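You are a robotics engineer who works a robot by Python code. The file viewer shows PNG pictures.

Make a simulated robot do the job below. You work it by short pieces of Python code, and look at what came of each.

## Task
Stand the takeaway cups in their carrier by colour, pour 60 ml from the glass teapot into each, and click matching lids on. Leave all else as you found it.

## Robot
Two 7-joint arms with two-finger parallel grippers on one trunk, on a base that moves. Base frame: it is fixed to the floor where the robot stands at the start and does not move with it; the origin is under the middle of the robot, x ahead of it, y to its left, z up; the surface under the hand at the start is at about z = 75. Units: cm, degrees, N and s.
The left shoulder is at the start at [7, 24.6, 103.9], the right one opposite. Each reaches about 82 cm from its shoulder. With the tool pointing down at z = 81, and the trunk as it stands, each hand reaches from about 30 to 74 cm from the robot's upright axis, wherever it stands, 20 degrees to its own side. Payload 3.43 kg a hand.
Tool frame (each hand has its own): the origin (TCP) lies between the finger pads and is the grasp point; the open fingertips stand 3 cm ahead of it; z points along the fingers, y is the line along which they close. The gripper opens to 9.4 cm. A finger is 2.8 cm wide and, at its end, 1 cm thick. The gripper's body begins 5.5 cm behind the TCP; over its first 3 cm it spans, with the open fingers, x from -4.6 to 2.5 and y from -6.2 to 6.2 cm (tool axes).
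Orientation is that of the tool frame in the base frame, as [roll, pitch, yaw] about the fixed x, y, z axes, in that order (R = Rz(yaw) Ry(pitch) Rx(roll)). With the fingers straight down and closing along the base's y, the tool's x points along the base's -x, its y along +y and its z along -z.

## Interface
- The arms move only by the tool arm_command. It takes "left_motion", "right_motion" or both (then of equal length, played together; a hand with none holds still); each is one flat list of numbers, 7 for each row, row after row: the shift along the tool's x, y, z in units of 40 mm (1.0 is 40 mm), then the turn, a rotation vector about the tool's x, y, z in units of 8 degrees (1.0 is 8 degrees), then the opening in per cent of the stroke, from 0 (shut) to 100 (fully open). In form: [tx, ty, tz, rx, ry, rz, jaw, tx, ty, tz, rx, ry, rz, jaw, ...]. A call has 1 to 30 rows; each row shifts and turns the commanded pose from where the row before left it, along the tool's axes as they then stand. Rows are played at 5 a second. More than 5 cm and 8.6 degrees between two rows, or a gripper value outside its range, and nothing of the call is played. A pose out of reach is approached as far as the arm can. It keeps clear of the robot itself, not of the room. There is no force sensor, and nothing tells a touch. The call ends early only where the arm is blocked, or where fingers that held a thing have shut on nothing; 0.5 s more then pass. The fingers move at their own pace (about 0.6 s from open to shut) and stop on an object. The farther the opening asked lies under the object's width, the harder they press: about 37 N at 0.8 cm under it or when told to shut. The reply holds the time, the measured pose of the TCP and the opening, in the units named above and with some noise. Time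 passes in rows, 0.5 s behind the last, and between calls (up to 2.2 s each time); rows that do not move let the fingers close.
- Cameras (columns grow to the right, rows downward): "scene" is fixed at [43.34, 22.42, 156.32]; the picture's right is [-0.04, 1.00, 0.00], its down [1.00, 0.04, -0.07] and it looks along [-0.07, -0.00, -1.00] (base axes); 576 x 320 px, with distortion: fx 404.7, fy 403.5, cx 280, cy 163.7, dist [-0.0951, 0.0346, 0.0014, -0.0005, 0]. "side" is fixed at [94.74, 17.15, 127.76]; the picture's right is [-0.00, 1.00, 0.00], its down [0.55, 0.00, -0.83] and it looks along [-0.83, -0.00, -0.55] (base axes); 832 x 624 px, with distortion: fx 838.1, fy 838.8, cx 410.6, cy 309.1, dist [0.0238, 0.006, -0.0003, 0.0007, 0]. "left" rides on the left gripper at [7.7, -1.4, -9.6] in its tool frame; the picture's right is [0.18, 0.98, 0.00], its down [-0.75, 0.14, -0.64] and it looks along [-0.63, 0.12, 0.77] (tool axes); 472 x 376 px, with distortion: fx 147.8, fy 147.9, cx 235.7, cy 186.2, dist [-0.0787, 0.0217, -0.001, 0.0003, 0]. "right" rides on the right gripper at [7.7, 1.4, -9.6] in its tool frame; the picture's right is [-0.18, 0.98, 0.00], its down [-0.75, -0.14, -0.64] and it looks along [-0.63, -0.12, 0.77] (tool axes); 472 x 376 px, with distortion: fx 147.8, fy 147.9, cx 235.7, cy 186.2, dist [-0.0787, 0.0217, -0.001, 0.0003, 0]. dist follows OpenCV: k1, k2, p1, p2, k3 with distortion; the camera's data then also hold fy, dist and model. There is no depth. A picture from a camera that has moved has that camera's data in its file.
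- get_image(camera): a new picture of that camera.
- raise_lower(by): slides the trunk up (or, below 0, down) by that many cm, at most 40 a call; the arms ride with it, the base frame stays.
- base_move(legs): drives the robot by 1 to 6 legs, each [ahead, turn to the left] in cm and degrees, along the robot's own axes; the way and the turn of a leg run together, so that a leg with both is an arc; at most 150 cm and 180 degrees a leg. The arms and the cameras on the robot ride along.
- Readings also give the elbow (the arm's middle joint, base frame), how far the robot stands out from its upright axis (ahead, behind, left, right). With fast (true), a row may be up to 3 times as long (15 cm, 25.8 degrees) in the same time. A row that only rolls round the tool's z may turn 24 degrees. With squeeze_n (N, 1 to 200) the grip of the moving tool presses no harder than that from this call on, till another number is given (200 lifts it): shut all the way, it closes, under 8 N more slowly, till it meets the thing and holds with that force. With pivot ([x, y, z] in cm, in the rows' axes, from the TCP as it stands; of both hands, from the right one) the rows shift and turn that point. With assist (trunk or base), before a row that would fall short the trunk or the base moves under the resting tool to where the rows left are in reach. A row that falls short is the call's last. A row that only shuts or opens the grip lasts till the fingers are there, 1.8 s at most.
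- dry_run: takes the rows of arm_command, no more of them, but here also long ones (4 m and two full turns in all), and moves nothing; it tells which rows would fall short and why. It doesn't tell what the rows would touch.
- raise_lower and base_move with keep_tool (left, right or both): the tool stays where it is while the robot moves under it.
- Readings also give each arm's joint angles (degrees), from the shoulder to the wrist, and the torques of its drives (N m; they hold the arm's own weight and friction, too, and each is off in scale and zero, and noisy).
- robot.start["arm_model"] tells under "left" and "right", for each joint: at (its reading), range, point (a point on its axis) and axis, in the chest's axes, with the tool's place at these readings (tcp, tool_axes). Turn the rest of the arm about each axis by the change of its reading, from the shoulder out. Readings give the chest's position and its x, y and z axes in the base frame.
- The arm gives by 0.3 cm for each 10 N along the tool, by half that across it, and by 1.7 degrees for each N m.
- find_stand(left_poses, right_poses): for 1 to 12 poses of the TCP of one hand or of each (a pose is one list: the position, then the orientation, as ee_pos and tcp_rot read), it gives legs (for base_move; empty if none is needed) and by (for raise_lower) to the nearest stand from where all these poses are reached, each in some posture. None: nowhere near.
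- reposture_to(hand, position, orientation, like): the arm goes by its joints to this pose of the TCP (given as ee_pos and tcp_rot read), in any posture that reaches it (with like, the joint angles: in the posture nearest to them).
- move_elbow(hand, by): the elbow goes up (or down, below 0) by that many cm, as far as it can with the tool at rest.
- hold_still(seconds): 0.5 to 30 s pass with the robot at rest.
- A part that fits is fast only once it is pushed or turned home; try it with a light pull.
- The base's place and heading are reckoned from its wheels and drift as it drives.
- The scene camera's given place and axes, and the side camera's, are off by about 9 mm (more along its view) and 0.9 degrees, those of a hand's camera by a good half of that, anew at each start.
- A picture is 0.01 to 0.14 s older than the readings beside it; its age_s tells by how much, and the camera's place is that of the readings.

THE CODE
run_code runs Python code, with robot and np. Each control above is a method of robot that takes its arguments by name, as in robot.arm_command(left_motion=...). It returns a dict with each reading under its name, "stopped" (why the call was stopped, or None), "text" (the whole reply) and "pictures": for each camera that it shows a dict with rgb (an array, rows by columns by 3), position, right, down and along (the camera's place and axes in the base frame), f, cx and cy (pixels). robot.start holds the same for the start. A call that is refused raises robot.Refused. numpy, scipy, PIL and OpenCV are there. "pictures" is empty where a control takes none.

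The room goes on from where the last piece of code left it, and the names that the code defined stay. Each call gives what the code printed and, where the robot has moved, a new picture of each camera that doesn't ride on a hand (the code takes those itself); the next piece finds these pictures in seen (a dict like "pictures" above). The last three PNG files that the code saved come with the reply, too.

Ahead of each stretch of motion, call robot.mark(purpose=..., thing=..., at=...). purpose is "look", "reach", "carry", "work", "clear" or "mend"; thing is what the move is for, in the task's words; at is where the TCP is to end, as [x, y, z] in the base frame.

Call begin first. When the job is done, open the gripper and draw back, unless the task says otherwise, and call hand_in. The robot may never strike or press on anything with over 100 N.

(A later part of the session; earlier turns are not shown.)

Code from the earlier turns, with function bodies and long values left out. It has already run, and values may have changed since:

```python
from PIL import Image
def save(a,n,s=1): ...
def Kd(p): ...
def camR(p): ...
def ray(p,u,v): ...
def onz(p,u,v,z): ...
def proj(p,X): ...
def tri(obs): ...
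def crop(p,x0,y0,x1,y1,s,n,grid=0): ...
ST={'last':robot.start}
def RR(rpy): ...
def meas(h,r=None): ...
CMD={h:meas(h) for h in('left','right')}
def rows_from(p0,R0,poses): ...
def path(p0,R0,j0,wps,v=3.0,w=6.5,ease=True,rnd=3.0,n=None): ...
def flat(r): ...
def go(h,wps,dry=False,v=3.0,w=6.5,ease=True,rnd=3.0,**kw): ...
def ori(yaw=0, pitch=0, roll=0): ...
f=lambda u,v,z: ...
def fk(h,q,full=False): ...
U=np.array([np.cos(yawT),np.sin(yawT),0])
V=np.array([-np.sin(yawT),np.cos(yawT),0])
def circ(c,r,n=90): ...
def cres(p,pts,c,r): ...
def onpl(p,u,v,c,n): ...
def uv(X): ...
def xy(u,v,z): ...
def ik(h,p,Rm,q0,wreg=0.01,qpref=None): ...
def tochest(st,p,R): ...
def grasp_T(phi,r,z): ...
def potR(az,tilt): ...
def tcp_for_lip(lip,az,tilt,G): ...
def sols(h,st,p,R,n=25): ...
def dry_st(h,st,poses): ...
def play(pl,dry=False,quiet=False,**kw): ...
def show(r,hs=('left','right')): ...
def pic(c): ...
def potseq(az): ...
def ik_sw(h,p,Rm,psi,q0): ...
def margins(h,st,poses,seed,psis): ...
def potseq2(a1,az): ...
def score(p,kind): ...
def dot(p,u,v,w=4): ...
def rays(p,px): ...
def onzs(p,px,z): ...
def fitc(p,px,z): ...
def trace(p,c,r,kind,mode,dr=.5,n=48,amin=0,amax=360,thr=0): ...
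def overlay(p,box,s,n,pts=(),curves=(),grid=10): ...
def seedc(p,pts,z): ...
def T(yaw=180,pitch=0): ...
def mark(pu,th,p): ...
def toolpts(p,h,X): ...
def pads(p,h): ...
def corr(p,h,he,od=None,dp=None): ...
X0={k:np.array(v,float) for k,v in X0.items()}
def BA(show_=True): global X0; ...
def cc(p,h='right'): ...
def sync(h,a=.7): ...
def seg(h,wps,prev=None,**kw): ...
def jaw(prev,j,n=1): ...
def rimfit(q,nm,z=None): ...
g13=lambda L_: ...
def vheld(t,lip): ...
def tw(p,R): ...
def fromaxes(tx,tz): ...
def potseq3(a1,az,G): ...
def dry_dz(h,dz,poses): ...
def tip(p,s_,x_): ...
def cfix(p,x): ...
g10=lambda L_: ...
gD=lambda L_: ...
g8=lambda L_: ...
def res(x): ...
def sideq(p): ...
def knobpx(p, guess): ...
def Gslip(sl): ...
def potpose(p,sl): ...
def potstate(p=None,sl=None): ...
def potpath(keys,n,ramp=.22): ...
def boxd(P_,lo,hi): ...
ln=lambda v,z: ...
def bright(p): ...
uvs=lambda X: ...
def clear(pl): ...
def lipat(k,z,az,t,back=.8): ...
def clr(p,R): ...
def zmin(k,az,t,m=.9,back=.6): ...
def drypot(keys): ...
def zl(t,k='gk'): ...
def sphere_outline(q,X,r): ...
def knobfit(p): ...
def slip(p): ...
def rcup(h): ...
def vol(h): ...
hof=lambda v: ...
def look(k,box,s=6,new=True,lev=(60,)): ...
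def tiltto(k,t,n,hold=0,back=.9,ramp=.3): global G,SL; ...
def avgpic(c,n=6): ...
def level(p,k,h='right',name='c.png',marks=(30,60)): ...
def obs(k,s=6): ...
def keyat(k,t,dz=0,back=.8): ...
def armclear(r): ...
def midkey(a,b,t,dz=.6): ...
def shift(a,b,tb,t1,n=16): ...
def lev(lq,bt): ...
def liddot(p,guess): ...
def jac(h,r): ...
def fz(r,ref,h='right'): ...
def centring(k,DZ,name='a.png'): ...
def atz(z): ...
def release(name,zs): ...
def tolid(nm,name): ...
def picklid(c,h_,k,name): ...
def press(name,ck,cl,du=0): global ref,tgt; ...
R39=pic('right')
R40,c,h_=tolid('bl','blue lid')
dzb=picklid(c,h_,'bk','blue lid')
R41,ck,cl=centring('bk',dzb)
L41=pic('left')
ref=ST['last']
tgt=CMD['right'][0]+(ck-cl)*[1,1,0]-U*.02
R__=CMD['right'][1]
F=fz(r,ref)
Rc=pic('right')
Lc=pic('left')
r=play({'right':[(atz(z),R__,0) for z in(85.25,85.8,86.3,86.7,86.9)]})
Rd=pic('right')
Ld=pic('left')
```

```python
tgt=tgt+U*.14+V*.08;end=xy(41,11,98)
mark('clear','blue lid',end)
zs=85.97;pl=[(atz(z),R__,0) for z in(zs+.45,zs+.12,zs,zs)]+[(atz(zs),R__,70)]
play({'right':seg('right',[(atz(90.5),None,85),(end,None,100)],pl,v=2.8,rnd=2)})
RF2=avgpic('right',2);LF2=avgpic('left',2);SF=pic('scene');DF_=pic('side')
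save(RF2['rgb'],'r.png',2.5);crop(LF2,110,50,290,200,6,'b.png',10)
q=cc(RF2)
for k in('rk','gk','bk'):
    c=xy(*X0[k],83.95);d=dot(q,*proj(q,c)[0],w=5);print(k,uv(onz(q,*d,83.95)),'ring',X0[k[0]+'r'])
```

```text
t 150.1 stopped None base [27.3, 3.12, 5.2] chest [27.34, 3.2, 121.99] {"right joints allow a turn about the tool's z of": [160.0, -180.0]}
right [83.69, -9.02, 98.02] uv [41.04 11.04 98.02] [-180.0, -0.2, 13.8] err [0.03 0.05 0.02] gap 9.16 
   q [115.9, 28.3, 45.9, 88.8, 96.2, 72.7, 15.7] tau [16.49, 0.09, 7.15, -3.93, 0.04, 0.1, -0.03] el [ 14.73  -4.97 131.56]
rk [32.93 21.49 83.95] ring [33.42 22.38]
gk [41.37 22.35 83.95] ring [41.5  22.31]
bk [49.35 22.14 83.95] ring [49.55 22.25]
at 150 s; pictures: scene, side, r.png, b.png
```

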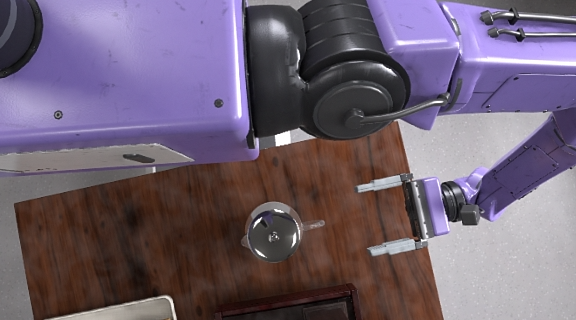

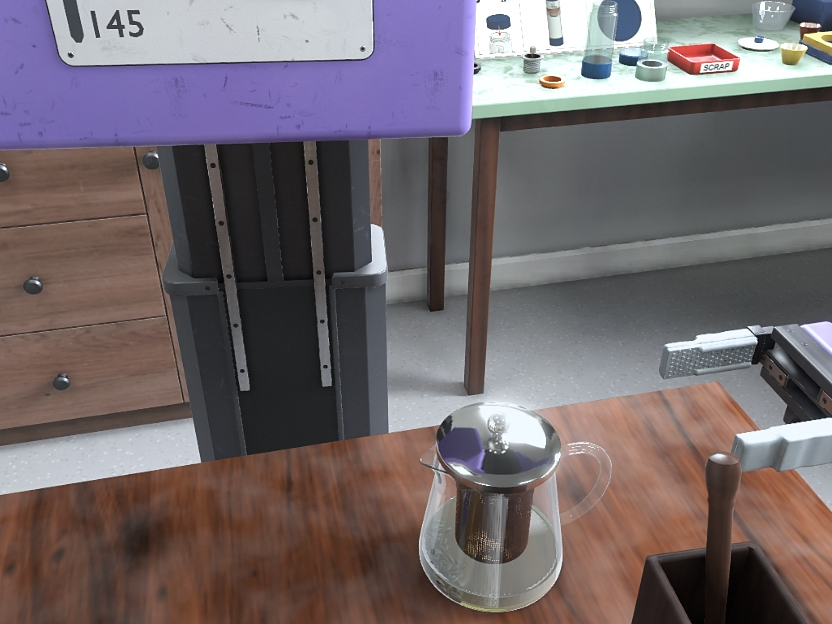

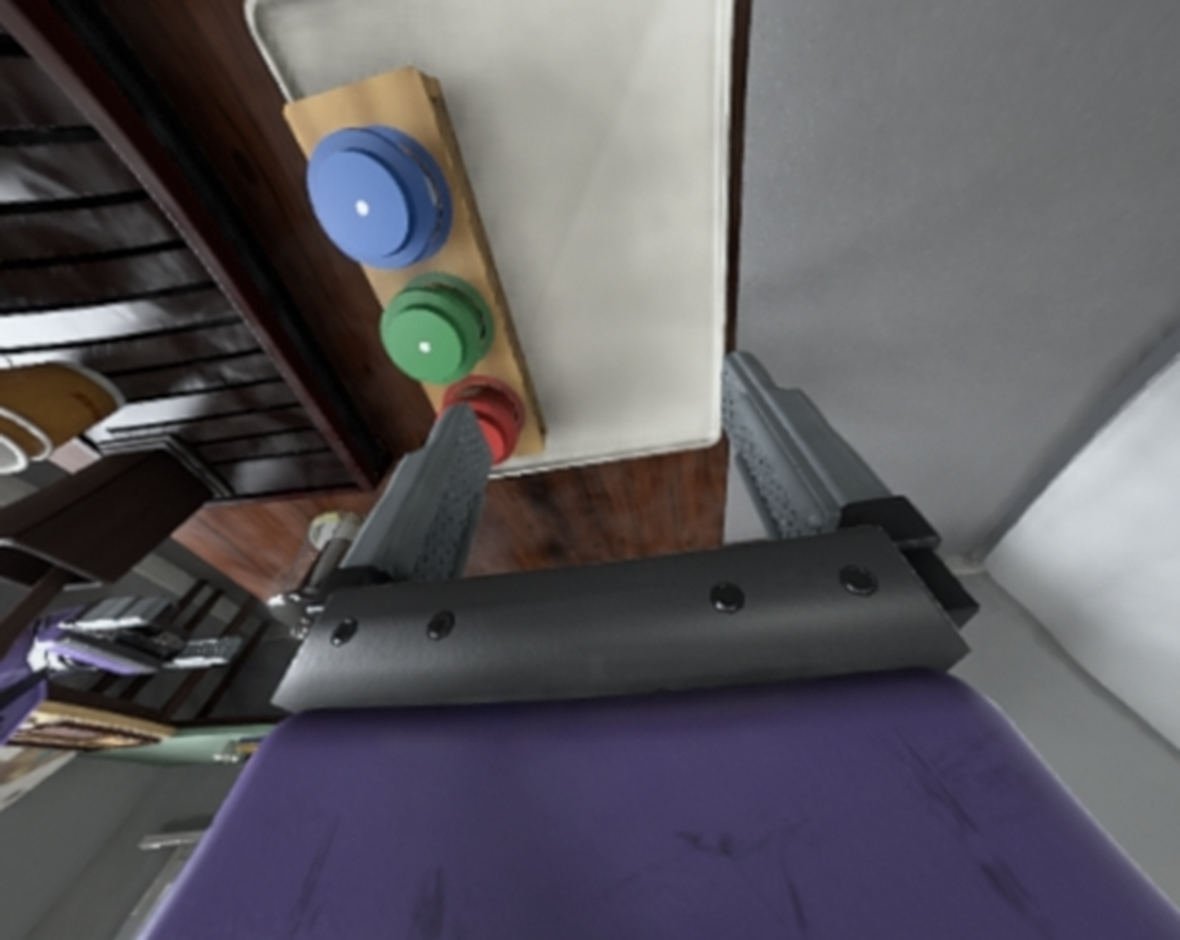

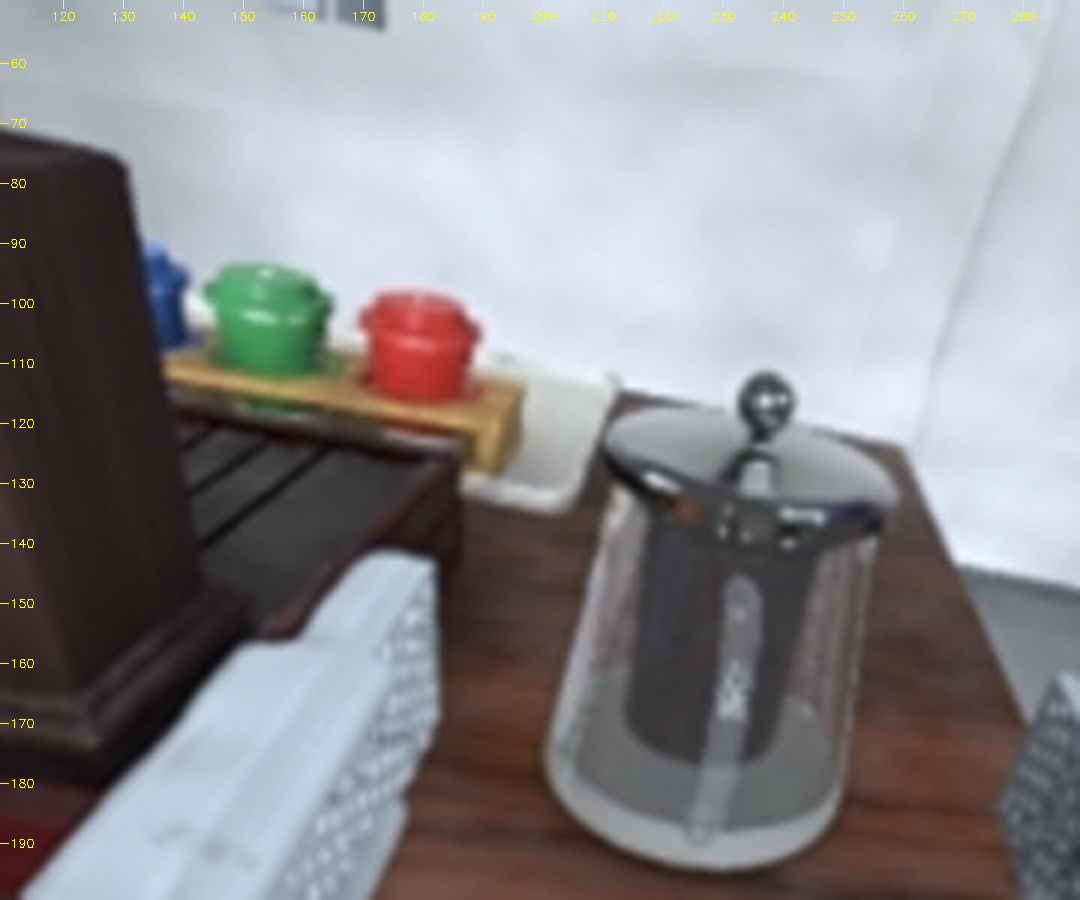

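Request:
hand_in()

```text
Handed in.
```

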